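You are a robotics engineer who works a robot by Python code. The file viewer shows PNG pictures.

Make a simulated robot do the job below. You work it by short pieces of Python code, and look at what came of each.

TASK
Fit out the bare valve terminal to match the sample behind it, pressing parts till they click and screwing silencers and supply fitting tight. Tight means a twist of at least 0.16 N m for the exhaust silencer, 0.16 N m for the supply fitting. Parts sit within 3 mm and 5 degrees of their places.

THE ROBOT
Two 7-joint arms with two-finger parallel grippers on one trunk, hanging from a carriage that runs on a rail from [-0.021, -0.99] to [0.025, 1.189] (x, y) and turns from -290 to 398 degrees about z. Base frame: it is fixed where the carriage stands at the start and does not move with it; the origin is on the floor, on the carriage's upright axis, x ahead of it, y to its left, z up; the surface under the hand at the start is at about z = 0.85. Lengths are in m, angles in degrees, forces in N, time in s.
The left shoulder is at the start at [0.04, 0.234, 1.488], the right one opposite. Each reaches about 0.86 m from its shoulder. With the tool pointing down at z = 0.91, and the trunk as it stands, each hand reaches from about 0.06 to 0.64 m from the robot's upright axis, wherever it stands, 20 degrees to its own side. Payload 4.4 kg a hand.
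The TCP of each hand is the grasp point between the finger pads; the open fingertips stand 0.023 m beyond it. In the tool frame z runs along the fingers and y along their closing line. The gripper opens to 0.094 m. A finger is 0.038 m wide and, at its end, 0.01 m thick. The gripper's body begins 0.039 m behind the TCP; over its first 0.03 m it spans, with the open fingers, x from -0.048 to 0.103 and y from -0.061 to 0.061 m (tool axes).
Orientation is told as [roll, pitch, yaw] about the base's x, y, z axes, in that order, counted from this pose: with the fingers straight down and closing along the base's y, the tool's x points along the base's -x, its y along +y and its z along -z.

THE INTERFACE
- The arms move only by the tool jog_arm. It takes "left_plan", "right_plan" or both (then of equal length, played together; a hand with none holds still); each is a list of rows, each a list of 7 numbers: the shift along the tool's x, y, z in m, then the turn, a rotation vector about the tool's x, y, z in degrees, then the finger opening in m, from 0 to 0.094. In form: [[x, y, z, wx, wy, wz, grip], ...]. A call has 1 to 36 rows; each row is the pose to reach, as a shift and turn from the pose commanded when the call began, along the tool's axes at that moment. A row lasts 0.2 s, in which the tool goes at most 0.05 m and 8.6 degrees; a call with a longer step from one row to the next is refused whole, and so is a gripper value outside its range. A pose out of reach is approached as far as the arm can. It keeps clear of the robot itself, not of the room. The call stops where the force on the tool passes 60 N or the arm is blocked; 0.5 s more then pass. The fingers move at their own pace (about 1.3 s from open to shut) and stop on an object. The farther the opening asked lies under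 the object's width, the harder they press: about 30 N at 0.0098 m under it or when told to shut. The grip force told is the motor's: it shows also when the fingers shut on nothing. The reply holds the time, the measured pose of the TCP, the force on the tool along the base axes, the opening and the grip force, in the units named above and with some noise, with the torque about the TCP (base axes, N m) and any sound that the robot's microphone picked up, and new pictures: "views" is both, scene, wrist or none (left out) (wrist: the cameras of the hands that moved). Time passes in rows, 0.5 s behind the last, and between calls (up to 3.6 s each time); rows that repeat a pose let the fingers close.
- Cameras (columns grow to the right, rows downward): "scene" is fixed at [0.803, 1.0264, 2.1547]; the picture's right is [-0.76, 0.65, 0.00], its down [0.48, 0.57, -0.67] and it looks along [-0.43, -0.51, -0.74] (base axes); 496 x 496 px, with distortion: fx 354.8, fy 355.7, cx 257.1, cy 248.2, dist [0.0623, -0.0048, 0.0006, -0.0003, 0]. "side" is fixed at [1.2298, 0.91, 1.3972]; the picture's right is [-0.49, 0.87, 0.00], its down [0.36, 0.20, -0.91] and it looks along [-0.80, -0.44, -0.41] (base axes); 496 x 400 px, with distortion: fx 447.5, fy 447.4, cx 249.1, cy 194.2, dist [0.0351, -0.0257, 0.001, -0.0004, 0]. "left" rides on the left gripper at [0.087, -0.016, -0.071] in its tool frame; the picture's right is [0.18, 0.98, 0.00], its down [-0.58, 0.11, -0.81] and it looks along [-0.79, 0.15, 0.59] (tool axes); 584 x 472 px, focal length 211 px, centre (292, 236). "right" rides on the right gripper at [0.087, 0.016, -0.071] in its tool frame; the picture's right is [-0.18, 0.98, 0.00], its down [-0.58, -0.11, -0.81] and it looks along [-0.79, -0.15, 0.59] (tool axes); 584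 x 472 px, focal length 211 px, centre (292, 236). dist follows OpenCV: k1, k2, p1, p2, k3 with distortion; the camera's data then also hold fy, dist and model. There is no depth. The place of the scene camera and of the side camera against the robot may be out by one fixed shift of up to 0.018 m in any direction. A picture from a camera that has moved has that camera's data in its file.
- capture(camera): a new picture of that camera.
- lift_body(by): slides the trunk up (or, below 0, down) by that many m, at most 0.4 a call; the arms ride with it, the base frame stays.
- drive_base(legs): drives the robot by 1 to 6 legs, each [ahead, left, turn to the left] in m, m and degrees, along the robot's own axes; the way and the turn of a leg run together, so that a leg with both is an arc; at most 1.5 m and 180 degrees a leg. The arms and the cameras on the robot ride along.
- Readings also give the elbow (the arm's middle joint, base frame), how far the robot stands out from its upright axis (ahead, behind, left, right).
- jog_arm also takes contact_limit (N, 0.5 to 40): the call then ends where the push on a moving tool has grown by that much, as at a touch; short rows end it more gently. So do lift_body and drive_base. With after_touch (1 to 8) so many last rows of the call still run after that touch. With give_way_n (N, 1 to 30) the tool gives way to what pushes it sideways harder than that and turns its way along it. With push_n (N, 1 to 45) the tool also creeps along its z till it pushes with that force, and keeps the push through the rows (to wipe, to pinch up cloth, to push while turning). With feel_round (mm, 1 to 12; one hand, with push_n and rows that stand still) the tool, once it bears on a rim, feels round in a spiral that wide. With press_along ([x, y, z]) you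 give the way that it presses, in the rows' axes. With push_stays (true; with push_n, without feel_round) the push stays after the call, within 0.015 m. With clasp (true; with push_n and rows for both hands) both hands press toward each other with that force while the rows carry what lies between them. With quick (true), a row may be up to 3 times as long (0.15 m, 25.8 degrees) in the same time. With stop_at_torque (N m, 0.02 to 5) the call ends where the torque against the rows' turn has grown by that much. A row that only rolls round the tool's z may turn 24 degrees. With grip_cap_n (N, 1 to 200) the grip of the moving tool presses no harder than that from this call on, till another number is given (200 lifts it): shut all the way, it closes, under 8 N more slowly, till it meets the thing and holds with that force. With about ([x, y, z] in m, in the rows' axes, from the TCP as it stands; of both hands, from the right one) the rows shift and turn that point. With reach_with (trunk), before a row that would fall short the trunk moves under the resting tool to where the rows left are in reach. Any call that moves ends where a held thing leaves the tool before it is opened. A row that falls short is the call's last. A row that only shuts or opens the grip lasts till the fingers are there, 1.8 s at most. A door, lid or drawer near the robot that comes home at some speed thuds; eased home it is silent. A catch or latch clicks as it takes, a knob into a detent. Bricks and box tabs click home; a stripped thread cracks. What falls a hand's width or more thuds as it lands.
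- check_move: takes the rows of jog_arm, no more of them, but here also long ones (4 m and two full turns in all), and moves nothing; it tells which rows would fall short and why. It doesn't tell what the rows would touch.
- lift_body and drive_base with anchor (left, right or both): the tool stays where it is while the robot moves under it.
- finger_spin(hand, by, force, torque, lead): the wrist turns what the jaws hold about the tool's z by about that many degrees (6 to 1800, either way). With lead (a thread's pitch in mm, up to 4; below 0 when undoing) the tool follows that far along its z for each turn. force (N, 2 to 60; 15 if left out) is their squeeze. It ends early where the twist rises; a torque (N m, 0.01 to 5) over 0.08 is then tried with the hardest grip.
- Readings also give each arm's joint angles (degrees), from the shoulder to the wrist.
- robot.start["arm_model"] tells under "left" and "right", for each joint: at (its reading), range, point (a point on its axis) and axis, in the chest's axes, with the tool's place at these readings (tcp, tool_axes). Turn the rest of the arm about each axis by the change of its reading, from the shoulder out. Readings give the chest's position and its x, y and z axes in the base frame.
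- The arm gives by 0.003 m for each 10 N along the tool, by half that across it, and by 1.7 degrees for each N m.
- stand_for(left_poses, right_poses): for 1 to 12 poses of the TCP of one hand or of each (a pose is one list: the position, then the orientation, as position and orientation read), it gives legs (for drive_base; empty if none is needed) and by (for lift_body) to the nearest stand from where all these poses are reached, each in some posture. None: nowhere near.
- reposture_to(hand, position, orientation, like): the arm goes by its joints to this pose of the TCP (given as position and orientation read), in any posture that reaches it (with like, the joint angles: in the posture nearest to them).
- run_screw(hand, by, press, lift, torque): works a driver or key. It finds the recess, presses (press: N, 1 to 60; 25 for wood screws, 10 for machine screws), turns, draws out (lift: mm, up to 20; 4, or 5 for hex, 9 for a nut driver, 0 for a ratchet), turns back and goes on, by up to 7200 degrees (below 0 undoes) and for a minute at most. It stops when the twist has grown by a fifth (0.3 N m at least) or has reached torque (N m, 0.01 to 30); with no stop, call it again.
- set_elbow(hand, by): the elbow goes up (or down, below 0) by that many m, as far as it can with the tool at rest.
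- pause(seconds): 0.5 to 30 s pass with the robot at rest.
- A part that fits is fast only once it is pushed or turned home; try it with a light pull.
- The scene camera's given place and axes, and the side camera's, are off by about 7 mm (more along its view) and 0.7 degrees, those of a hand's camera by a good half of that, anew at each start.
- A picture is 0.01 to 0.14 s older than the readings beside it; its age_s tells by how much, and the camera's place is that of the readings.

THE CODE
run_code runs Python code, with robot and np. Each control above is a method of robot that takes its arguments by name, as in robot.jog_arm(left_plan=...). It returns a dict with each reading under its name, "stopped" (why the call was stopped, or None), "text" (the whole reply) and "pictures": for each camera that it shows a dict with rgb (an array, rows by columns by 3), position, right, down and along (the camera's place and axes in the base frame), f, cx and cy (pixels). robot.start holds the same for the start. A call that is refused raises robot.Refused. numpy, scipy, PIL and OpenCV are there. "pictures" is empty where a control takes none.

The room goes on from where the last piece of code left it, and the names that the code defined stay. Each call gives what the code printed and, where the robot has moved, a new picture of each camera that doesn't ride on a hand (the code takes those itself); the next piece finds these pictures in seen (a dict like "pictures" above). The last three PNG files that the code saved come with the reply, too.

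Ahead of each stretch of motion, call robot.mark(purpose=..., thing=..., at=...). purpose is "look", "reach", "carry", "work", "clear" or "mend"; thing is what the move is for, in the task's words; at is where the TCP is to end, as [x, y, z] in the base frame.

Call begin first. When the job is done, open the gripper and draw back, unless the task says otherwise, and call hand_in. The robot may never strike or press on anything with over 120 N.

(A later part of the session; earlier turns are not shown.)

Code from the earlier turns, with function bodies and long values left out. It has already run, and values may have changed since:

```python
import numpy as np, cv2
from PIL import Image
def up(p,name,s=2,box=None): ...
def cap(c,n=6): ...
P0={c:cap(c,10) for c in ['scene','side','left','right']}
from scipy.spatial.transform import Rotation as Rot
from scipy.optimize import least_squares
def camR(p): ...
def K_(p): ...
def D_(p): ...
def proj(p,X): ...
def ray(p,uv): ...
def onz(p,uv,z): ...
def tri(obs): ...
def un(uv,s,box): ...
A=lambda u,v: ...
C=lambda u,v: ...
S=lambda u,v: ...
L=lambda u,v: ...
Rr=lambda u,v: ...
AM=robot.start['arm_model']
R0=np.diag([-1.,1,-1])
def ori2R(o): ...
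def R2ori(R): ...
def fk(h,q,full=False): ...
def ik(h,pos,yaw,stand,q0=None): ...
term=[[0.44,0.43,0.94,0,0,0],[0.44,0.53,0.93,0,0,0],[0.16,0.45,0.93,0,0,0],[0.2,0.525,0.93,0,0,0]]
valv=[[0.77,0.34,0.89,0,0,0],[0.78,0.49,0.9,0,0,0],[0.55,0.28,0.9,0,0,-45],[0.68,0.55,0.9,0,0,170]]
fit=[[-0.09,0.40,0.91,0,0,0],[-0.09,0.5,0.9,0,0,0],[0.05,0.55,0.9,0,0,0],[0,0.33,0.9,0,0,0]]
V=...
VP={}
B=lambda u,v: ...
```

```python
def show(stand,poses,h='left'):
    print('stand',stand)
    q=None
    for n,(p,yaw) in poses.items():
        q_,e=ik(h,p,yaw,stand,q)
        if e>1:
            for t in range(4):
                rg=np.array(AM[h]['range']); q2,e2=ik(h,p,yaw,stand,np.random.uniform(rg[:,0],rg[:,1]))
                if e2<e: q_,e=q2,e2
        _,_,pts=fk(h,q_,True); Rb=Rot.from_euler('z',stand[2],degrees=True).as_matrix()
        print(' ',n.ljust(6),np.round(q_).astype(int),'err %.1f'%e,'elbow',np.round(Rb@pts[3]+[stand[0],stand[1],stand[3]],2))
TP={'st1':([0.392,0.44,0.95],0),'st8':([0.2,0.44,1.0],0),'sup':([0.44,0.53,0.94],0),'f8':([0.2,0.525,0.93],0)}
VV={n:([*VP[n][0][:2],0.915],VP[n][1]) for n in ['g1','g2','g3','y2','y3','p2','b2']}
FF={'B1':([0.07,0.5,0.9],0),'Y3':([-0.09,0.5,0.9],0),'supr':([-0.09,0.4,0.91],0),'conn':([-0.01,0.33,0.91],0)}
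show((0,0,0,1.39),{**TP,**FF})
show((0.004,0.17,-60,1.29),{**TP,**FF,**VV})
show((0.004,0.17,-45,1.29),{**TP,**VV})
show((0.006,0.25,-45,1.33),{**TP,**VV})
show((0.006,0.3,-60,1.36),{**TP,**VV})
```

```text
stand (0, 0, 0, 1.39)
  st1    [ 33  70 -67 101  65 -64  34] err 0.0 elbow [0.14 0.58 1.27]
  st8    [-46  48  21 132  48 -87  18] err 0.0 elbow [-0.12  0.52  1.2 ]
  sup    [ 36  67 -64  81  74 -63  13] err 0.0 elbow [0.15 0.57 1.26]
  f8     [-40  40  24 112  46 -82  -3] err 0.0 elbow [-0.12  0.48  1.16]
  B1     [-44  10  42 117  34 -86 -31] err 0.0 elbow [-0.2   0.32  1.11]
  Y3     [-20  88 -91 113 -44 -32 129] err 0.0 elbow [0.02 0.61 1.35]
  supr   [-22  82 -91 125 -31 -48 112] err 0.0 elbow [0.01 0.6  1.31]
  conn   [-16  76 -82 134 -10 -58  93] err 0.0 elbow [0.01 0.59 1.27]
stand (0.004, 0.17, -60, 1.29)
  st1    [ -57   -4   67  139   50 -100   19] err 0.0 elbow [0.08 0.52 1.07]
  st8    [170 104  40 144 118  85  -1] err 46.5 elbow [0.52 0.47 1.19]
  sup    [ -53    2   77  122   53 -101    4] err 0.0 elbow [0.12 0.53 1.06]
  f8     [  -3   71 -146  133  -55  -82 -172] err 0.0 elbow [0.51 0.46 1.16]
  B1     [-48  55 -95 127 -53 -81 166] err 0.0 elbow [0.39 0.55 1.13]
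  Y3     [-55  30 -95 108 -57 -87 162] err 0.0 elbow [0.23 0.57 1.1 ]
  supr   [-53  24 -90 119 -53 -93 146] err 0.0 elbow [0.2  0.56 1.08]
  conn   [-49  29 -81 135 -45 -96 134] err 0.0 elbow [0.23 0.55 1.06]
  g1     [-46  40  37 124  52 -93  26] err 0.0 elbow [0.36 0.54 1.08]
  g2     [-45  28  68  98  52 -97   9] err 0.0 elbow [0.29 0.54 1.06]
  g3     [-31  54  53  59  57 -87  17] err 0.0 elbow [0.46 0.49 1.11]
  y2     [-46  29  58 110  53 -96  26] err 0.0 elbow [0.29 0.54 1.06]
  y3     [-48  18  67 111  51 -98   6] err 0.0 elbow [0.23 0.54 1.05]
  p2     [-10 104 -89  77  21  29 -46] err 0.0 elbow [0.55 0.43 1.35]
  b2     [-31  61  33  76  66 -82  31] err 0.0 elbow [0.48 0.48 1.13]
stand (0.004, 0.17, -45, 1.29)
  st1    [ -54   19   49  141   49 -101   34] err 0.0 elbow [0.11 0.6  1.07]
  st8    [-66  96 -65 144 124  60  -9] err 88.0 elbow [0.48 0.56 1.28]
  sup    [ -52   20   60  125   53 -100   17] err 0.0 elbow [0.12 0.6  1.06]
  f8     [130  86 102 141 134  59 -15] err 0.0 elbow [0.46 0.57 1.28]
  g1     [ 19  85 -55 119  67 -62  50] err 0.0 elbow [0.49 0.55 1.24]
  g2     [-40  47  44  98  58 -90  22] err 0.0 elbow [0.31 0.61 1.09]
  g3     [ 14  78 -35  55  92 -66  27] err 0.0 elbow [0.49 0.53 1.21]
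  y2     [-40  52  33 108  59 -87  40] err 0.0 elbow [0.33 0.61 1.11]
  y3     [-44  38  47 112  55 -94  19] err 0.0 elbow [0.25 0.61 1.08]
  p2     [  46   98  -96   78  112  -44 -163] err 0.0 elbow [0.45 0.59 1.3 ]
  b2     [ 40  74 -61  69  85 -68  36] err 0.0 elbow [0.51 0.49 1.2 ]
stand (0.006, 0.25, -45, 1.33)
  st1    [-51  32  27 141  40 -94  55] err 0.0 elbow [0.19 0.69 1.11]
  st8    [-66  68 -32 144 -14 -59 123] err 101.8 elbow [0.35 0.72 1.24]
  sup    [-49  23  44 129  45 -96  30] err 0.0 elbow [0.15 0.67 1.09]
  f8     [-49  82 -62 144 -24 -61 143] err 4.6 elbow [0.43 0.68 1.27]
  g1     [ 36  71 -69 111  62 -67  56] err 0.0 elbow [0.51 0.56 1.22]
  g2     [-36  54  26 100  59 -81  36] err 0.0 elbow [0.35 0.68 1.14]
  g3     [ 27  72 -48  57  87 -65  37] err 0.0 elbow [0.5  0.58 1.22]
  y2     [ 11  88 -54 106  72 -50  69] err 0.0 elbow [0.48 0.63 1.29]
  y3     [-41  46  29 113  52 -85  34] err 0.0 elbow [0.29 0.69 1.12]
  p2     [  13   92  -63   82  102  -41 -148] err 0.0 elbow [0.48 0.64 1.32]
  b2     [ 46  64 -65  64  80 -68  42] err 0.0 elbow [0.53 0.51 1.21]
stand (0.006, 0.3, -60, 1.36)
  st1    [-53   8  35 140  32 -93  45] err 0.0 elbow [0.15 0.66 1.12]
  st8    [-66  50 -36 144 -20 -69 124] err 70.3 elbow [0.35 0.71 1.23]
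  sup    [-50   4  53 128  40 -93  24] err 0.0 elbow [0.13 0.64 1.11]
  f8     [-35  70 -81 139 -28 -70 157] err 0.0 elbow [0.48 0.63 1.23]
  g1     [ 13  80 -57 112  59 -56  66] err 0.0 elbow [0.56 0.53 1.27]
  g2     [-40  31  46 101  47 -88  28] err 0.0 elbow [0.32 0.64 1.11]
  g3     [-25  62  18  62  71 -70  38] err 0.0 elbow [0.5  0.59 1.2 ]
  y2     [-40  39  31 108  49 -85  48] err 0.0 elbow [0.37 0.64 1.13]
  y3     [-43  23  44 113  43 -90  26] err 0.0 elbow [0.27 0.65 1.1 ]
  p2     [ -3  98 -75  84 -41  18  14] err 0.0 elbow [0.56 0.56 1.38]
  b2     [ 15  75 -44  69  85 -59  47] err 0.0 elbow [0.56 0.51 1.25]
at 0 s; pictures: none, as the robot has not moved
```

```python
TP2={'st1':([0.392,0.44,0.95],0),'st4':([0.312,0.44,1.0],0),'st7':([0.232,0.44,1.0],0),'st8':([0.205,0.44,0.94],0)}
VV['b2']=([0.771,0.33,0.888],0); VV['b1']=([0.408,0.366,0.888],-118); VV['y1']=([0.65,0.323,0.915],13); VV['p1']=([0.725,0.365,0.915],177)
show((0.015,0.72,-90,1.30),{**TP2,**VV})
show((0.015,0.74,-100,1.30),{**TP2,**VV})
show((0.015,0.68,-75,1.30),{**TP2,**VV})
show((0.018,0.88,-90,1.40),{**TP,**FF})
```

```text
stand (0.015, 0.72, -90, 1.3)
  st1    [  0  80 -34 134  58 -74 141] err 0.0 elbow [0.62 0.65 1.22]
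  st4    [ 31  73 -58 143  61 -88 156] err 0.0 elbow [0.6  0.59 1.19]
  st7    [  44   58  -72  144 -121   96   -9] err 2.1 elbow [0.55 0.51 1.15]
  st8    [  24   48  -60  138   45 -102  163] err 0.0 elbow [0.51 0.55 1.06]
  g1     [ 45  71 -68  86  77 -68  72] err 0.0 elbow [0.6  0.57 1.2 ]
  g2     [-41  47  37 108  56 -89  78] err 0.0 elbow [0.53 0.82 1.1 ]
  g3     [-29  61  31  69  67 -80  69] err 0.0 elbow [0.59 0.74 1.14]
  y2     [-32  66  16 102  66 -77  94] err 0.0 elbow [0.59 0.73 1.16]
  y3     [-41  50  29 117  56 -87  86] err 0.0 elbow [0.55 0.81 1.11]
  p2     [ -43   43   47   99   57  -90 -113] err 0.0 elbow [0.52 0.84 1.1 ]
  b2     [ 34  67 -47  42  85 -68  58] err 0.0 elbow [0.59 0.57 1.17]
  b1     [ 34  73 -69 115  61 -67  17] err 0.0 elbow [0.6  0.59 1.19]
  y1     [ 29  78 -54  79  84 -64 101] err 0.0 elbow [0.61 0.61 1.22]
  p1     [ 32  82 -62  69 -85  59  71] err 0.0 elbow [0.62 0.63 1.24]
stand (0.015, 0.74, -100, 1.3)
  st1    [-41  56  19 135  53 -91 127] err 0.0 elbow [0.57 0.72 1.13]
  st4    [-12  80 -17 144  61 -82 157] err 9.0 elbow [0.6  0.58 1.22]
  st7    [   6   53  -28  144   54 -109  159] err 18.2 elbow [0.52 0.56 1.07]
  st8    [   7   52  -42  141   43 -102  163] err 0.0 elbow [0.51 0.56 1.06]
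  g1     [ 22  83 -51  88  83 -61  73] err 0.0 elbow [0.59 0.55 1.24]
  g2     [-44  34  52 108  53 -94  72] err 0.0 elbow [0.5  0.81 1.07]
  g3     [-34  49  54  68  55 -88  62] err 0.0 elbow [0.55 0.72 1.1 ]
  y2     [-39  48  38 103  57 -89  85] err 0.0 elbow [0.55 0.74 1.1 ]
  y3     [-45  35  44 117  52 -93  78] err 0.0 elbow [0.5  0.81 1.08]
  p2     [ -46   32   60   98   54  -93 -119] err 0.0 elbow [0.49 0.82 1.08]
  b2     [  3  72 -19  43  89 -67  57] err 0.0 elbow [0.58 0.56 1.18]
  b1     [ 15  83 -57 117  62 -58  22] err 0.0 elbow [0.6  0.56 1.23]
  y1     [-27  69  16  80  73 -75  98] err 0.0 elbow [0.59 0.63 1.17]
  p1     [ -30   64   27   70   71  -78 -114] err 0.0 elbow [0.59 0.65 1.16]
stand (0.015, 0.68, -75, 1.3)
  st1    [ 38  68 -68 131  59 -82 136] err 0.0 elbow [0.61 0.68 1.18]
  st4    [ 55  59 -81 140  62 -90 154] err 0.0 elbow [0.59 0.61 1.18]
  st7    [ 55  44 -84 141  60 -97 168] err 0.0 elbow [0.55 0.53 1.14]
  st8    [  39   38  -77  134   47 -101  162] err 0.0 elbow [0.51 0.56 1.06]
  g1     [ 59  55 -79  82  74 -73  70] err 0.0 elbow [0.59 0.58 1.18]
  g2     [ 14  88 -50 106  75 -56  96] err 0.0 elbow [0.62 0.77 1.27]
  g3     [ 28  77 -51  68  88 -65  74] err 0.0 elbow [0.62 0.73 1.21]
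  y2     [ 36  75 -63 100  73 -67  99] err 0.0 elbow [0.62 0.71 1.21]
  y3     [ 18  83 -53 115  67 -62 101] err 0.0 elbow [0.62 0.76 1.24]
  p2     [ -35   64   21   98   66  -78 -104] err 0.0 elbow [0.57 0.85 1.16]
  b2     [ 54  51 -62  35  78 -71  56] err 0.0 elbow [0.57 0.57 1.16]
  b1     [ 49  59 -82 112  60 -73  13] err 0.0 elbow [0.59 0.62 1.16]
  y1     [ 53  63 -71  75  78 -71 100] err 0.0 elbow [0.6  0.63 1.19]
  p1     [  51   66  -69   66   82  -70 -110] err 0.0 elbow [0.61 0.65 1.19]
stand (0.018, 0.88, -90, 1.4)
  st1    [ 32  57 -59  97  59 -74 126] err 0.0 elbow [0.55 0.71 1.22]
  st8    [ 43  40 -68 107  54 -89 150] err 0.0 elbow [0.47 0.62 1.18]
  sup    [  7  65 -39 107  55 -70 123] err 0.0 elbow [0.58 0.79 1.23]
  f8     [ 14  34 -47 112  33 -95 141] err 0.0 elbow [0.44 0.74 1.09]
  B1     [ 14  11 -46  97  17 -98 137] err 0.0 elbow [0.3  0.73 1.04]
  Y3     [ 23  -6 -58  77  17 -94 148] err 0.0 elbow [0.18 0.68 1.07]
  supr   [ 42  -8 -68  56  36 -83 148] err 0.0 elbow [0.17 0.59 1.14]
  conn   [ 48  -2 -69  50  45 -78 139] err 0.0 elbow [0.21 0.55 1.16]
at 0 s; pictures: none, as the robot has not moved
```

```python
LOG=[]; IM={}
def rep(r):
    LOG.append(r)
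    print('t',r.get('time_s'),'stop',r['stopped'],'pos',r['left_position'],'ori',r['left_orientation'],'F',r['left_contact_force'],'T',r['left_ft_torque'],'w',r['left_grip_width'],'gf',r['left_grasp_force'],'q',r['left_joint angles'],'elb',r['left_elbow'])
    known={'stopped','text','time_s','pictures','trunk travel left (down, up)','robot x, y, heading','stands out','chest position','chest axes'}
    ex={k:v for k,v in r.items() if k not in known and not k.startswith('right_') and k not in ('left_position','left_orientation','left_contact_force','left_ft_torque','left_grip_width','left_grasp_force','left_joint angles','left_elbow')}
    if ex: print('   ',ex)
    return r
IM['s0']=P0['left']
robot.mark(purpose='reach',thing='parts for the valve terminal',at=[0.322,0.49,1.033])
r=rep(robot.lift_body(by=-0.1)); print(r['text'])
IM['s1']=cap('left'); print({k:v for k,v in IM['s1'].items() if k!='rgb'})
up(IM['s1'],'l.png',2.6,(0,0,460,300))
```

```text
t 1.8 stop None pos [0.3226, 0.4901, 1.0339] ori [0.1, -0.1, 0.0] F [0.5, 0.5, -0.2] T [0.05, 0.04, 0.0] w 0.0941 gf 0.0 q [-22.1, 63.0, 8.7, 115.9, 60.9, -87.8, 19.2] elb [0.0043, 0.5709, 1.2228]
time_s: 1.8
left_position: [0.3226, 0.4901, 1.0339]
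left_orientation: [0.1, -0.1, 0.0]
left_contact_force: [0.5, 0.5, -0.2]
left_ft_torque: [0.05, 0.04, 0.0]
left_grip_width: 0.0941
left_grasp_force: 0.0
left_joint angles: [-22.1, 63.0, 8.7, 115.9, 60.9, -87.8, 19.2]
left_elbow: [0.0043, 0.5709, 1.2228]
right_position: [0.5799, 0.0146, 1.0393]
right_orientation: [0.1, 0.0, 0.0]
right_contact_force: [-0.6, -0.7, -0.2]
right_ft_torque: [-0.01, -0.01, -0.01]
right_grip_width: 0.0939
right_grasp_force: 0.0
right_joint angles: [47.7, -3.0, -44.7, 65.7, 30.6, -103.0, 42.8]
right_elbow: [0.3325, -0.1932, 1.1541]
trunk travel left (down, up): [-0.525, 0.245]
robot x, y, heading: [0.0011, -0.0011, -0.1]
stands out: [0.633, 0.094, 0.649, 0.3]
chest position: [0.0001, 0.0014, 1.3879]
chest axes: [[1.0, 0.0, 0.0001], [0.0, 1.0, 0.0001], [-0.0001, -0.0001, 1.0]]
{'position': array([0.2349, 0.4752, 1.1035]), 'right': array([-0.1835,  0.9831,  0.0005]), 'down': array([0.5814, 0.1081, 0.8064]), 'along': array([ 0.7926,  0.1482, -0.5914]), 'f': 211.0, 'cx': 292.0, 'cy': 236.0, 'age_s': 0.032, 'cam': 'left'}
at 2 s; pictures: scene, side, l.png
```

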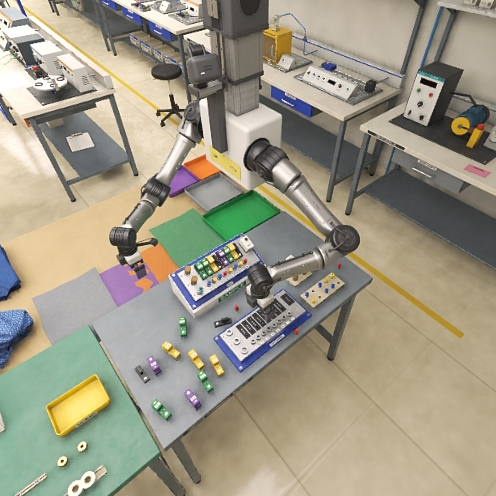

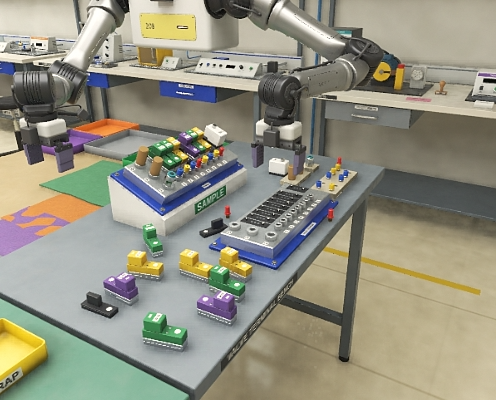

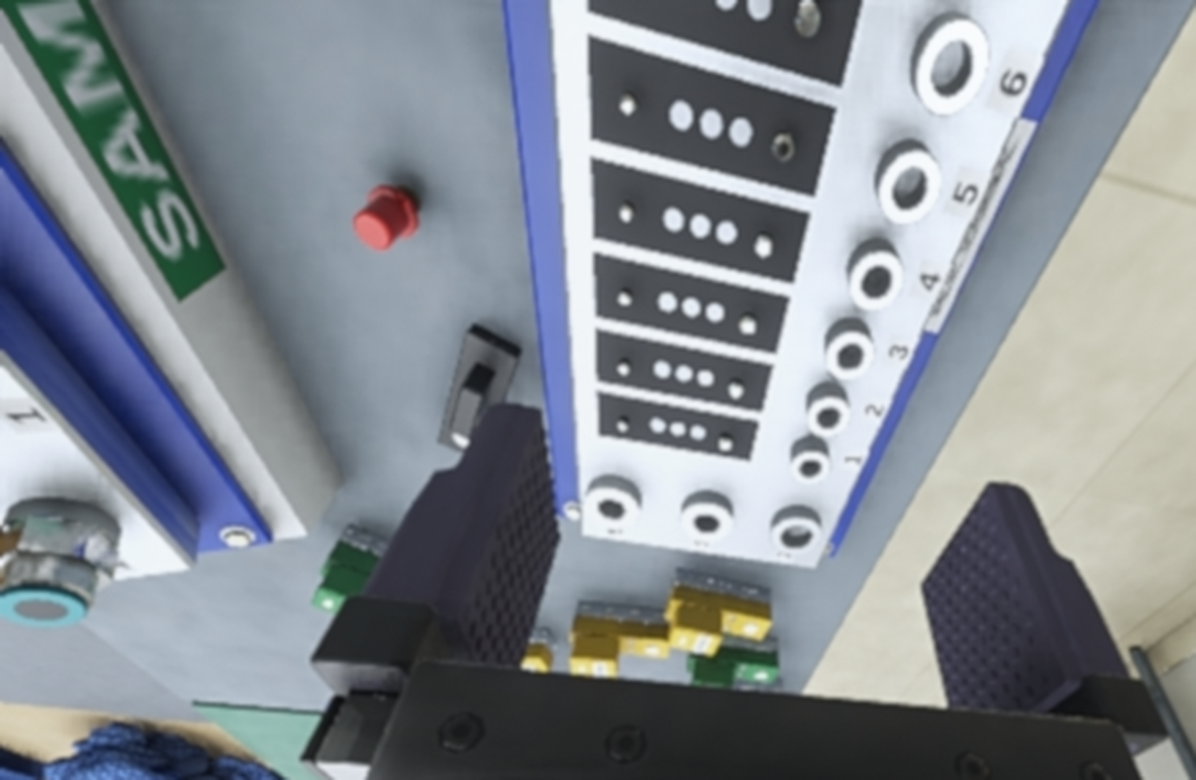

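```python
for i in range(3):
    r_=robot.capture(camera='left'); p=r_['pictures']['left']; print(p['position'],p['along'],p['age_s'],r_['taken'])
print(r_['text'])
from PIL import ImageDraw
def ortho(p,z,x0,x1,y0,y1,res=0.0002):
    # picture: right = +y, down = +x
    xs=np.arange(x0,x1,res); ys=np.arange(y0,y1,res)
    X,Y=np.meshgrid(xs,ys,indexing='ij'); Pn=np.c_[X.ravel(),Y.ravel(),np.full(X.size,z)]
    uv=proj(p,Pn).astype(np.float32).reshape(X.shape+(2,))
    return cv2.remap(p['rgb'],uv[...,0],uv[...,1],cv2.INTER_CUBIC)
def grid(img,x0,x1,y0,y1,res,step=0.01):
    im=Image.fromarray(img); d=ImageDraw.Draw(im,'RGBA')
    for x in np.arange(np.ceil(x0/step)*step,x1,step):
        v=(x-x0)/res; d.line([(0,v),(im.width,v)],fill=(255,0,0,70)); d.text((2,v),'%.0f'%(x*1000),fill=(255,0,0,255))
    for y in np.arange(np.ceil(y0/step)*step,y1,step):
        u=(y-y0)/res; d.line([(u,0),(u,im.height)],fill=(255,0,0,70)); d.text((u+2,2),'%.0f'%(y*1000),fill=(255,0,0,255))
    return im
def og(p,z,x0,x1,y0,y1,name,res=0.0002,step=0.01):
    grid(ortho(p,z,x0,x1,y0,y1,res),x0,x1,y0,y1,res,step).save(name)
og(IM['s1'],0.893,0.24,0.48,0.39,0.57,'a.png')
og(IM['s0'],0.893,0.24,0.48,0.39,0.57,'b.png')
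```

```text
[0.2349 0.4752 1.1035] [ 0.7926  0.1482 -0.5914] 0.032 
[0.2349 0.4752 1.1035] [ 0.7926  0.1482 -0.5914] 0.032 
[0.2349 0.4752 1.1035] [ 0.7926  0.1482 -0.5914] 0.032 
taken
at 2 s; pictures: a.png, b.png
```

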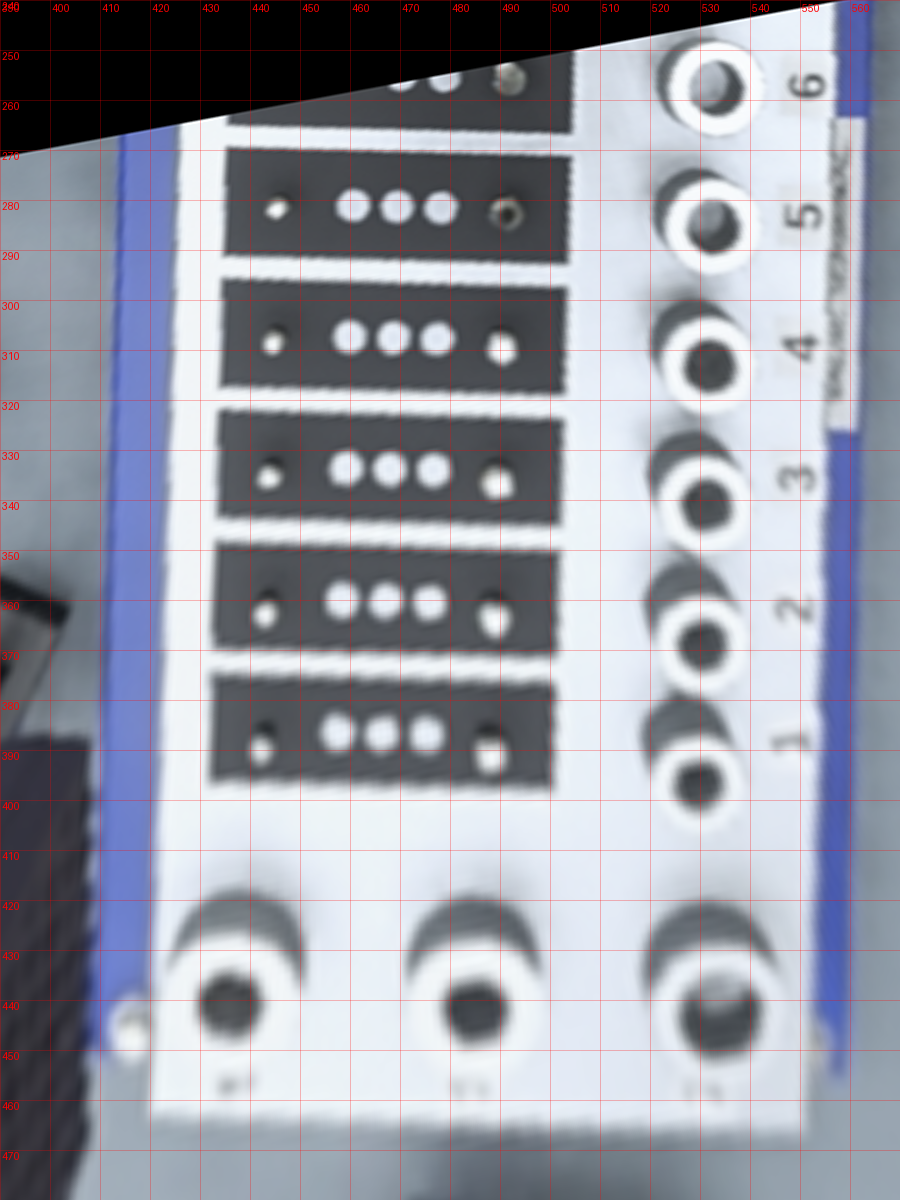

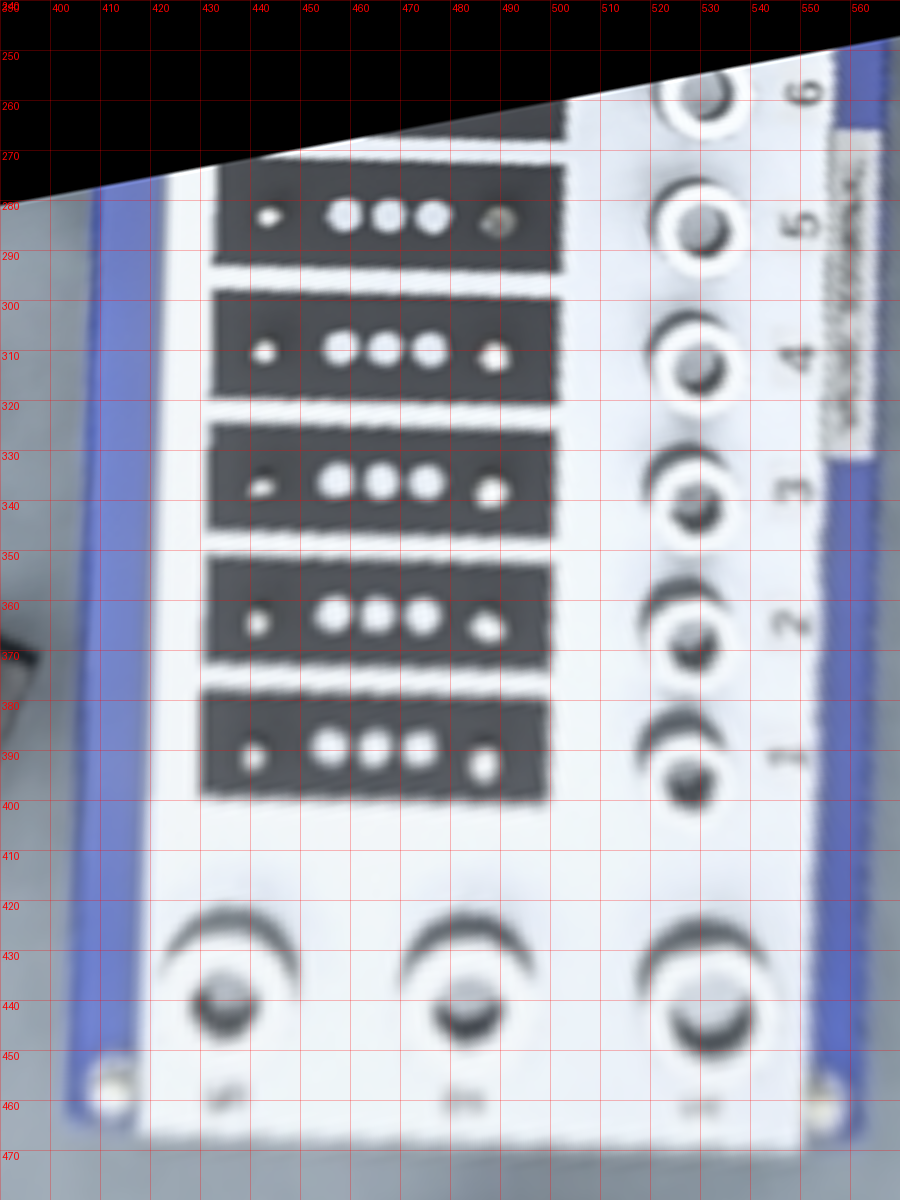

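```python
class St: pass
E=St(); E.p=np.array([0.3223,0.4903,1.0332]); E.R=ori2R([0.1,-0.1,0]); E.g=0.094
def update(r,pred=None,gain=0.3):
    m=np.array(r['left_position']); Rm=ori2R(r['left_orientation'])
    if pred is None or r['stopped'] or np.linalg.norm(m-pred)>0.003: E.p=m
    else: E.p=pred+gain*(m-pred)
    E.R=Rm
def polyline(pts,rad=0.04):
    pts=[np.array(p,float) for p in pts]; out=[pts[0]]
    for i in range(1,len(pts)-1):
        a,b,c=pts[i-1],pts[i],pts[i+1]; la=np.linalg.norm(b-a); lc=np.linalg.norm(c-b)
        ra=min(rad,la*(0.5 if i>1 else 0.7)); rc=min(rad,lc*(0.5 if i<len(pts)-2 else 0.7))
        s=b+(a-b)/la*ra; e=b+(c-b)/lc*rc
        for t in np.linspace(0,1,12): out.append((1-t)**2*s+2*t*(1-t)*b+t*t*e)
    out.append(pts[-1]); out=np.array(out)
    d=np.r_[0,np.cumsum(np.linalg.norm(np.diff(out,axis=0),axis=1))]
    return out,d
def prof(n):
    t=(np.arange(n)+0.5)/n; v=np.minimum(1,np.minimum(t,1-t)/0.3+0.12); return np.cumsum(v)/v.sum()
def sm(t): t=np.clip(t,0,1); return t
def plan(pts,yaw=None,grip=None,vmax=0.042,rot=(0,1),gr=(0,1),rad=0.04,R=None,dyaw=None,nmin=2):
    out,d=polyline([E.p]+list(pts),rad)
    Rt=R if R is not None else (E.R if yaw is None else ori2R([0,0,yaw]))
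    rv=Rot.from_matrix(E.R.T@Rt).as_rotvec()
    big=0.
    if dyaw is not None:   # turn about base z by about dyaw, the rest as small correction
        y0=R2ori(E.R)[2]; y1=R2ori(Rt)[2]; big=dyaw+((y1-y0-dyaw+180)%360-180)
        rv=Rot.from_matrix((Rot.from_euler('z',big,degrees=True).as_matrix()@E.R).T@Rt).as_rotvec()
    g1=E.g if grip is None else grip
    for n in range(nmin,80):
        s=prof(n); Pp=np.array([np.interp(s*d[-1],d,out[:,k]) for k in range(3)]).T
        tt=np.arange(1,n+1)/n
        fr=sm((s-rot[0])/(rot[1]-rot[0])); fg=sm((s-gr[0])/(gr[1]-gr[0]))
        st=np.linalg.norm(np.diff(np.vstack([E.p,Pp]),axis=0),axis=1).max()
        sr=(np.degrees(np.linalg.norm(rv))+abs(big))*np.diff(np.r_[0,fr]).max()
        if st<=vmax and sr<=8.3: break
    rows=[]
    for i in range(n):
        Ri=Rot.from_euler('z',big*fr[i],degrees=True).as_matrix()@E.R@Rot.from_rotvec(rv*fr[i]).as_matrix()
        rows.append([*(E.R.T@(Pp[i]-E.p)),*Rot.from_matrix(E.R.T@Ri).as_rotvec(degrees=True),float(np.clip(E.g+(g1-E.g)*fg[i],0,0.094))])
    return [[float(v) for v in r] for r in rows],np.array(pts[-1],float),g1
def go(pts,yaw=None,grip=None,hold=0,check=True,extra={},**kw):
    rows,pe,g1=plan(pts,yaw,grip,**kw); rows+= [rows[-1]]*hold
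    assert len(rows)<=36,len(rows)
    if check:
        c=robot.check_move(left_plan=rows); E.chk=c
        if not chk_ok(c): print(c['text']); raise RuntimeError('short')
    r=rep(robot.jog_arm(left_plan=rows,**extra)); E.g=g1; update(r,pe); print('   rows',len(rows),'meas-target mm',np.round((np.array(r['left_position'])-pe)*1000,1))
    return r
def snap(name,n=6):
    p=cap('left',n); p['tcp']=E.p.copy(); p['R']=E.R.copy(); p['meas']=np.array(LOG[-1]['left_position']); p['w']=LOG[-1]['left_grip_width']; IM[name]=p; return p
IM['s0'].update(tcp=np.array([0.3223,0.4903,1.1330]),R=E.R.copy(),w=0.094); IM['s1'].update(tcp=E.p.copy(),R=E.R.copy(),w=0.094)
rows,_,_=plan([[0.19,0.493,1.005]],0,0.06); c=robot.check_move(left_plan=rows); print(c)
rows,_,_=plan([[0.19,0.493,1.005],[0.07,0.498,0.9],[-0.09,0.5,0.9],[-0.164,0.48,0.9],[-0.09,0.4,0.9]],0,0.06); c=robot.check_move(left_plan=rows); print(c)
```

```text
{'stopped': None, 'text': 'every row is in reach', 'every row is in reach': '', 'pictures': {}}
{'stopped': None, 'text': 'every row is in reach', 'every row is in reach': '', 'pictures': {}}
at 2 s; pictures: scene, side
```

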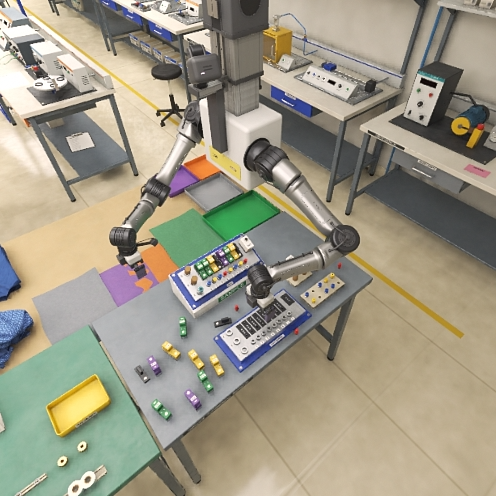

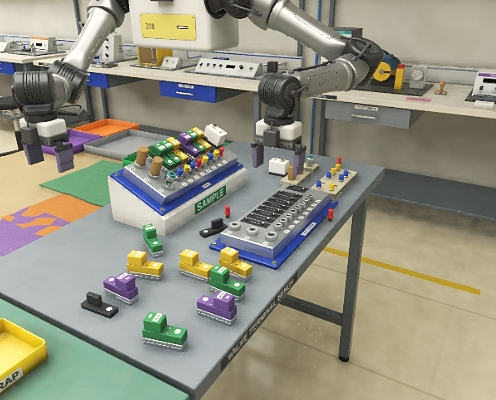

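```python
def chk_ok(c): return 'every row is in reach' in c['text']
robot.mark(purpose='reach',thing='blue fitting for port 1',at=[0.069,0.499,0.895])
go([[0.19,0.494,0.998]],0,0.07); snap('s2')
go([[0.069,0.499,0.965]],0,0.03); snap('s3')
up(IM['s2'],'a.png',2.6,(0,0,460,330)); up(IM['s3'],'b.png',2.6,(0,0,460,330))
for k in ['s2','s3']: print(IM[k]['position'],IM[k]['tcp'])
```

```text
t 3.5 stop None pos [0.1874, 0.4933, 0.9969] ori [0.1, 0.2, -0.1] F [-0.6, 0.2, -0.4] T [0.01, 0.04, 0.03] w 0.0756 gf 0.0 q [-52.1, 48.1, 29.9, 126.0, 52.6, -82.9, 9.7] elb [-0.1268, 0.5243, 1.2209]
    {"left joints allow a turn about the tool's z of": [190.0, -200.0]}
   rows 5 meas-target mm [-2.6 -0.7 -1.1]
t 4.8 stop None pos [0.0679, 0.4984, 0.9637] ori [-0.3, -0.3, -0.2] F [1.1, 0.0, 0.4] T [0.0, 0.02, 0.01] w 0.0299 gf 0.1 q [-54.6, 17.9, 42.8, 126.6, 43.6, -86.7, -19.8] elb [-0.2307, 0.3704, 1.1692]
    {"left joints allow a turn about the tool's z of": [160.0, -350.0]}
   rows 4 meas-target mm [-1.1 -0.6 -1.3]
[0.1004 0.4803 1.0692] [0.1892 0.4938 0.9977]
[-0.0209  0.4835  1.0355] [0.0687 0.4988 0.9646]
at 5 s; pictures: scene, side, a.png, b.png
```

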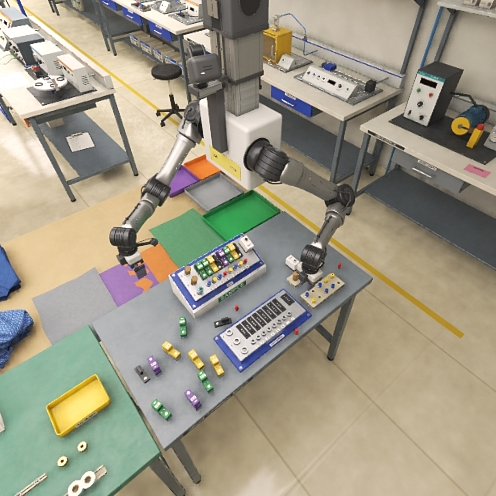

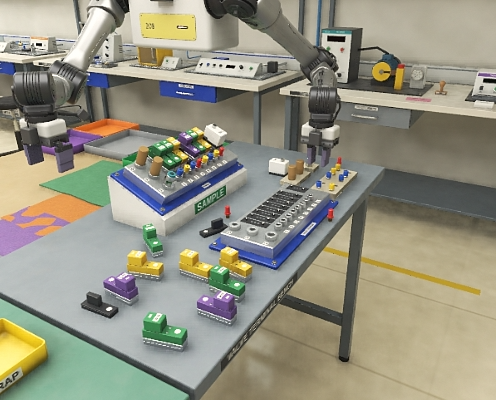

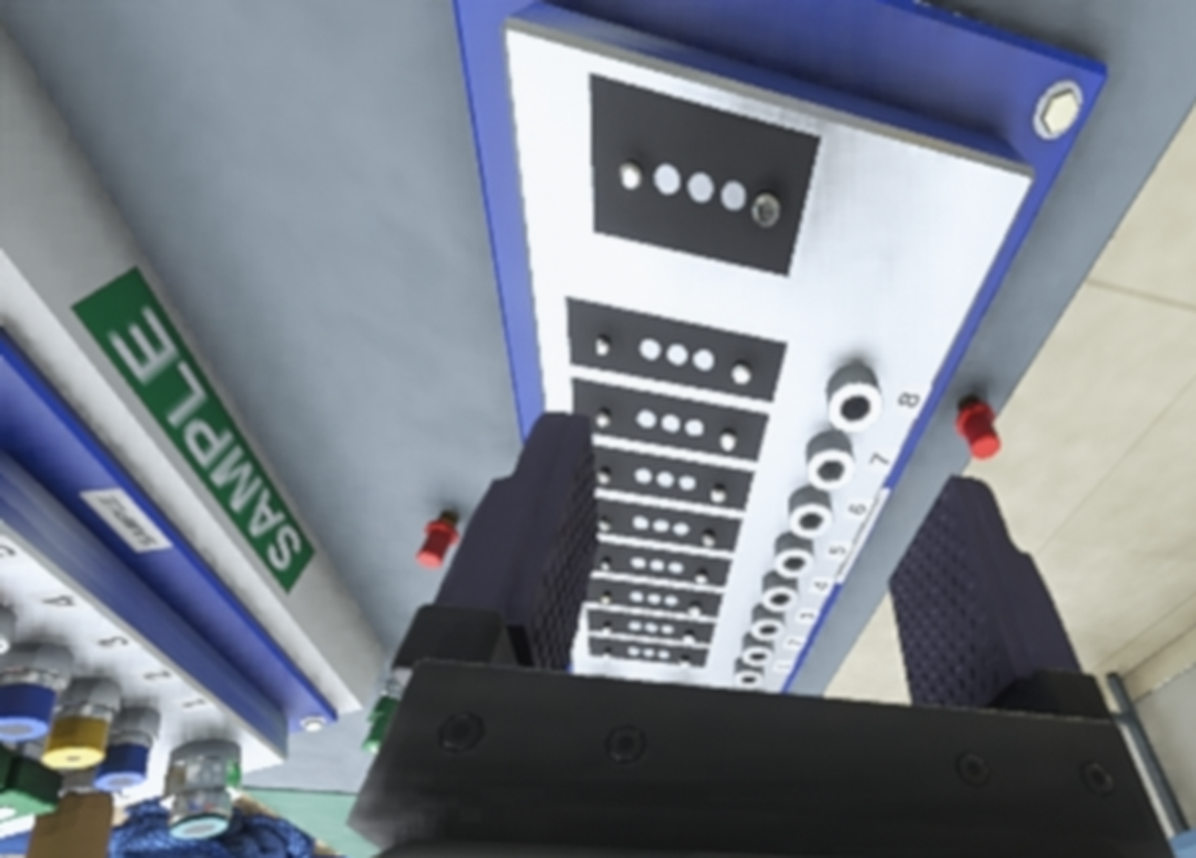

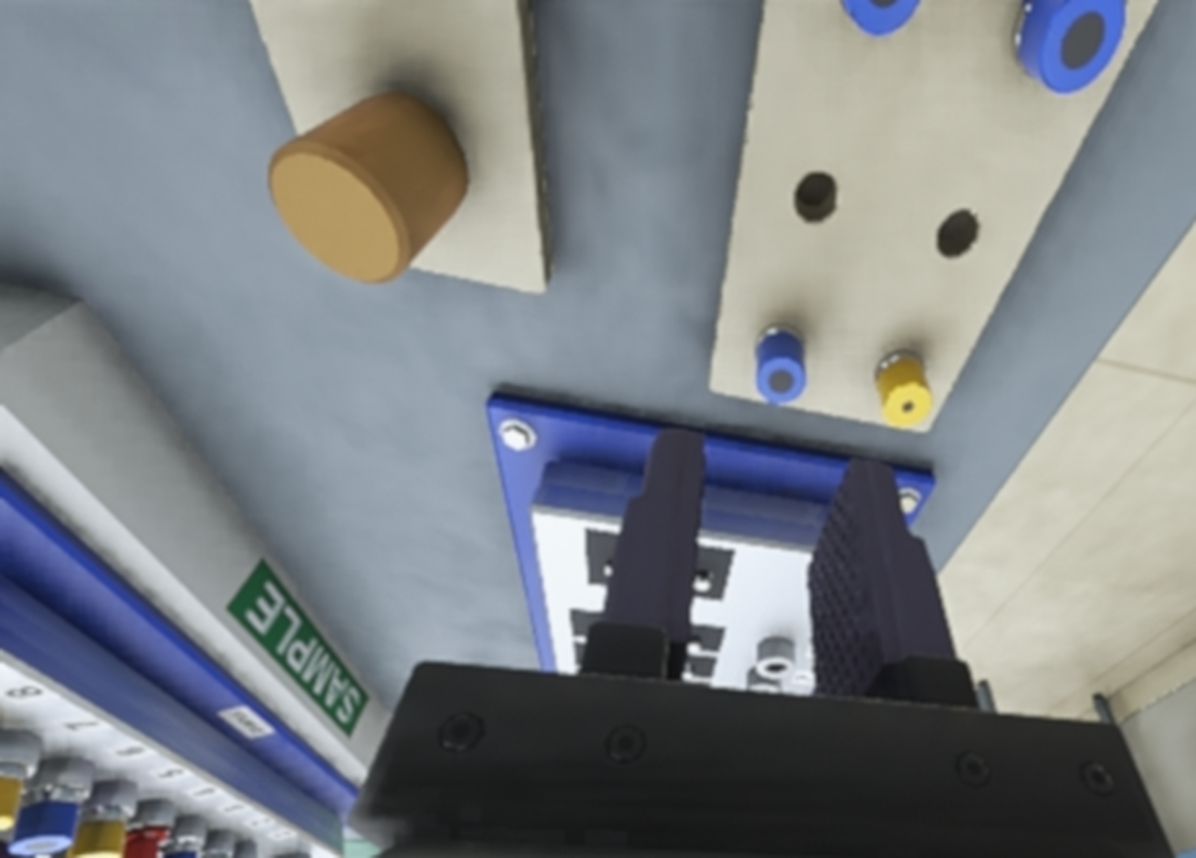

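```python
from scipy.ndimage import map_coordinates, gaussian_filter
F=211.;CX=292.;CY=236.
def T_(R,p): T=np.eye(4);T[:3,:3]=R;T[:3,3]=p;return T
def Tv(v): return T_(Rot.from_rotvec(v[3:6]).as_matrix(),v[:3])
def Tz(x,y,z,yaw): return T_(Rot.from_euler('z',yaw,degrees=True).as_matrix(),[x,y,z])
inv=np.linalg.inv
def ap(T,X): return np.asarray(X)@T[:3,:3].T+T[:3,3]
def pj(Xc): Xc=np.atleast_2d(Xc); return np.c_[F*Xc[:,0]/Xc[:,2]+CX,F*Xc[:,1]/Xc[:,2]+CY]
def Tcam(p): return T_(camR(p).T,p['position'])
# nominal camera in tool frame
Rs=[ori2R(r['left_orientation']).T@camR(IM[k]).T for k,r in zip(['s1','s2','s3'],LOG)]
for R in Rs: print(R.T.ravel())
Rn=Rot.from_matrix(Rs).mean().as_matrix(); HEn=T_(Rn,[0.087,-0.016,-0.071]); HE=HEn.copy()
def box(x0,x1,y0,y1,z0,z1): return np.array([[x,y,z] for x in(x0,x1) for y in(y0,y1) for z in(z0,z1)],float)
def hullmask(m,Xc):
    if (Xc[:,2]<0.005).any(): return
    cv2.fillConvexPoly(m,cv2.convexHull(np.round(pj(Xc)).astype(np.int32)),1)
def gmask(w,margin=5):
    m=np.zeros((472,584),np.uint8)
    cv2.fillPoly(m,[np.array([(160,252),(436,277),(453,333),(500,472),(75,472),(133,320)])],1)
    for s in(-1,1):
        hullmask(m,ap(inv(HE),np.vstack([box(-.019,.019,s*w/2,s*(w/2+.011),0.0,.023),box(-.021,.021,s*w/2,s*(w/2+.017),-.04,.006)])))
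    return cv2.dilate(m,np.ones((2*margin+1,)*2,np.uint8))
def circ(c,r,n=16,a0=0,a1=360):
    a=np.radians(a0+(np.arange(n)+.5)/n*(a1-a0)); o=np.c_[np.cos(a),np.sin(a),0*a]
    return np.array(c)+r*o,np.c_[-o[:,1],o[:,0],0*a],o
def seg(a,b,out,n=8,m=0.1):
    a=np.array(a,float);b=np.array(b,float);t=np.linspace(m,1-m,n)[:,None]
    return a+t*(b-a),np.tile((b-a)/np.linalg.norm(b-a),(n,1)),np.tile(np.array(out,float),(n,1))
def rect(c,hx,hy,nx=4,ny=10):
    x,y,z=c
    S_=[seg((x-hx,y-hy,z),(x-hx,y+hy,z),(-1,0,0),ny),seg((x+hx,y-hy,z),(x+hx,y+hy,z),(1,0,0),ny),seg((x-hx,y-hy,z),(x+hx,y-hy,z),(0,-1,0),nx,.2),seg((x-hx,y+hy,z),(x+hx,y+hy,z),(0,1,0),nx,.2)]
    return [np.vstack([s[i] for s in S_]) for i in range(3)]
def measure(g,Xc,Tc,Oc,pol,search=3.,mask=None,thr=6):
    # g: scalar image; pol=+1: brighter toward 'out'; 0: either
    ok=Xc[:,2]>0.02; Xs=Xc.copy(); Xs[~ok,2]=1
    u=pj(Xs); t=pj(Xs+1e-4*Tc)-u; t/=np.linalg.norm(t,axis=1)[:,None]+1e-12; n=np.c_[-t[:,1],t[:,0]]
    o=pj(Xs+1e-4*Oc)-u; n*=np.sign((n*o).sum(1)+1e-15)[:,None]
    ok&=(u[:,0]>4)&(u[:,0]<579)&(u[:,1]>4)&(u[:,1]<467)
    if mask is not None: ok&=mask[np.clip(u[:,1].round().astype(int),0,471),np.clip(u[:,0].round().astype(int),0,583)]==0
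    s=np.arange(-search-0.75,search+0.76,0.25); pr=0
    for dt in(-0.7,0,0.7):
        q=u[:,None]+s[None,:,None]*n[:,None]+dt*t[:,None]; pr=pr+map_coordinates(g,[q[...,1],q[...,0]],order=3,prefilter=False,mode='nearest')/3
    d=(pr[:,4:]-pr[:,:-4]); sd=s[2:-2]; d=np.where(pol[:,None]==0,np.abs(d),d*pol[:,None])
    i=np.argmax(d[:,1:-1],1)+1; r=np.arange(len(d)); a,b,c=d[r,i-1],d[r,i],d[r,i+1]
    ok&=(b>thr)&(b>=a)&(b>=c)
    off=sd[i]+0.25*np.clip(0.5*(a-c)/(a-2*b+c-1e-9),-1,1)
    return u+off[:,None]*n,n,ok
from scipy.ndimage import spline_filter
def gray(p,w=(1/3,1/3,1/3)): return spline_filter(p['rgb'].astype(float)@np.array(w,float),3)
TM=dict(pitch=27.,gx=11.,gy=35.,dr=3.4,dp=9.,fy=62.,fh=12.,fr=5.1,bx=46.,b5=-32.,b3=16.,b1=64.,bh=11.,br=6.6,br1=8.2,cx=-236.,cy=0.,cgx=18.,cgy=30.,fx=0.)
def term_model(m,skip=()):
    L_=[]
    def add(name,g,pol):
        if name not in skip: L_.append((g[0]/1000,g[1],g[2],np.full(len(g[0]),pol)))
    for k in range(8):
        x=-m['pitch']*k; add('s%d'%(k+1),rect((x,0,0),m['gx'],m['gy']),1)
        for j in(-1,0,1): add('s%d'%(k+1),circ((x,j*m['dp'],0),m['dr'],8),-1)
        add('f%d'%(k+1),circ((x+m['fx'],m['fy'],m['fh']),m['fr'],16),1)
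    add('c',rect((m['cx'],m['cy'],0),m['cgx'],m['cgy'],8,12),1)
    for j in(-1,0,1): add('c',circ((m['cx'],m['cy']+j*m['dp'],0),m['dr'],8),-1)
    for n,r in(('b5','br'),('b3','br'),('b1','br1')): add(n,circ((m['bx'],m[n],m['bh']),m[r],20),1)
    return [np.concatenate([l[i] for l in L_]) for i in range(4)]
def overlay(p,uvs,name,boxc=None,s=4,cols=None):
    im=Image.fromarray(p['rgb'])
    if boxc is None:
        a=np.vstack(uvs); a=a[(a[:,0]>0)&(a[:,0]<584)&(a[:,1]>0)&(a[:,1]<472)]
        boxc=(max(0,int(a[:,0].min())-15),max(0,int(a[:,1].min())-15),min(584,int(a[:,0].max())+15),min(472,int(a[:,1].max())+15))
    im=im.crop(boxc); s=min(s,1200/max(im.size)); s=max(1,int(s)); im=im.resize((im.width*s,im.height*s),Image.BICUBIC); d=ImageDraw.Draw(im)
    for uv,c in zip(uvs,cols or ['red','lime','cyan','yellow','magenta']):
        for u,v in uv:
            x=(u-boxc[0]+.5)*s-.5;y=(v-boxc[1]+.5)*s-.5; d.ellipse([x-1,y-1,x+1,y+1],fill=c)
    if name: im.save(name)
    print('overlay box',boxc,'scale',s)
    return im
TT=Tz(0.392,0.466,0.887,1.5)
X,Tn,O,pol=term_model(TM)
for k,nm in(('s1','a.png'),('s2','b.png')):
    overlay(IM[k],[pj(ap(inv(Tcam(IM[k]))@TT,X))],nm)
og(IM['s2'],0.887,0.12,0.36,0.39,0.6,'c.png')
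```

```text
[ 0.1835  0.983   0.0009 -0.5828  0.1095 -0.8052 -0.7916  0.1472  0.593 ]
[ 0.1848  0.9828 -0.0023 -0.5809  0.1073 -0.8069 -0.7927  0.1505  0.5907]
[ 0.1844  0.9829 -0.0018 -0.5809  0.1075 -0.8069 -0.7928  0.1498  0.5907]
overlay box (203, 0, 379, 224) scale 4
overlay box (185, 14, 338, 288) scale 4
at 5 s; pictures: a.png, b.png, c.png
```

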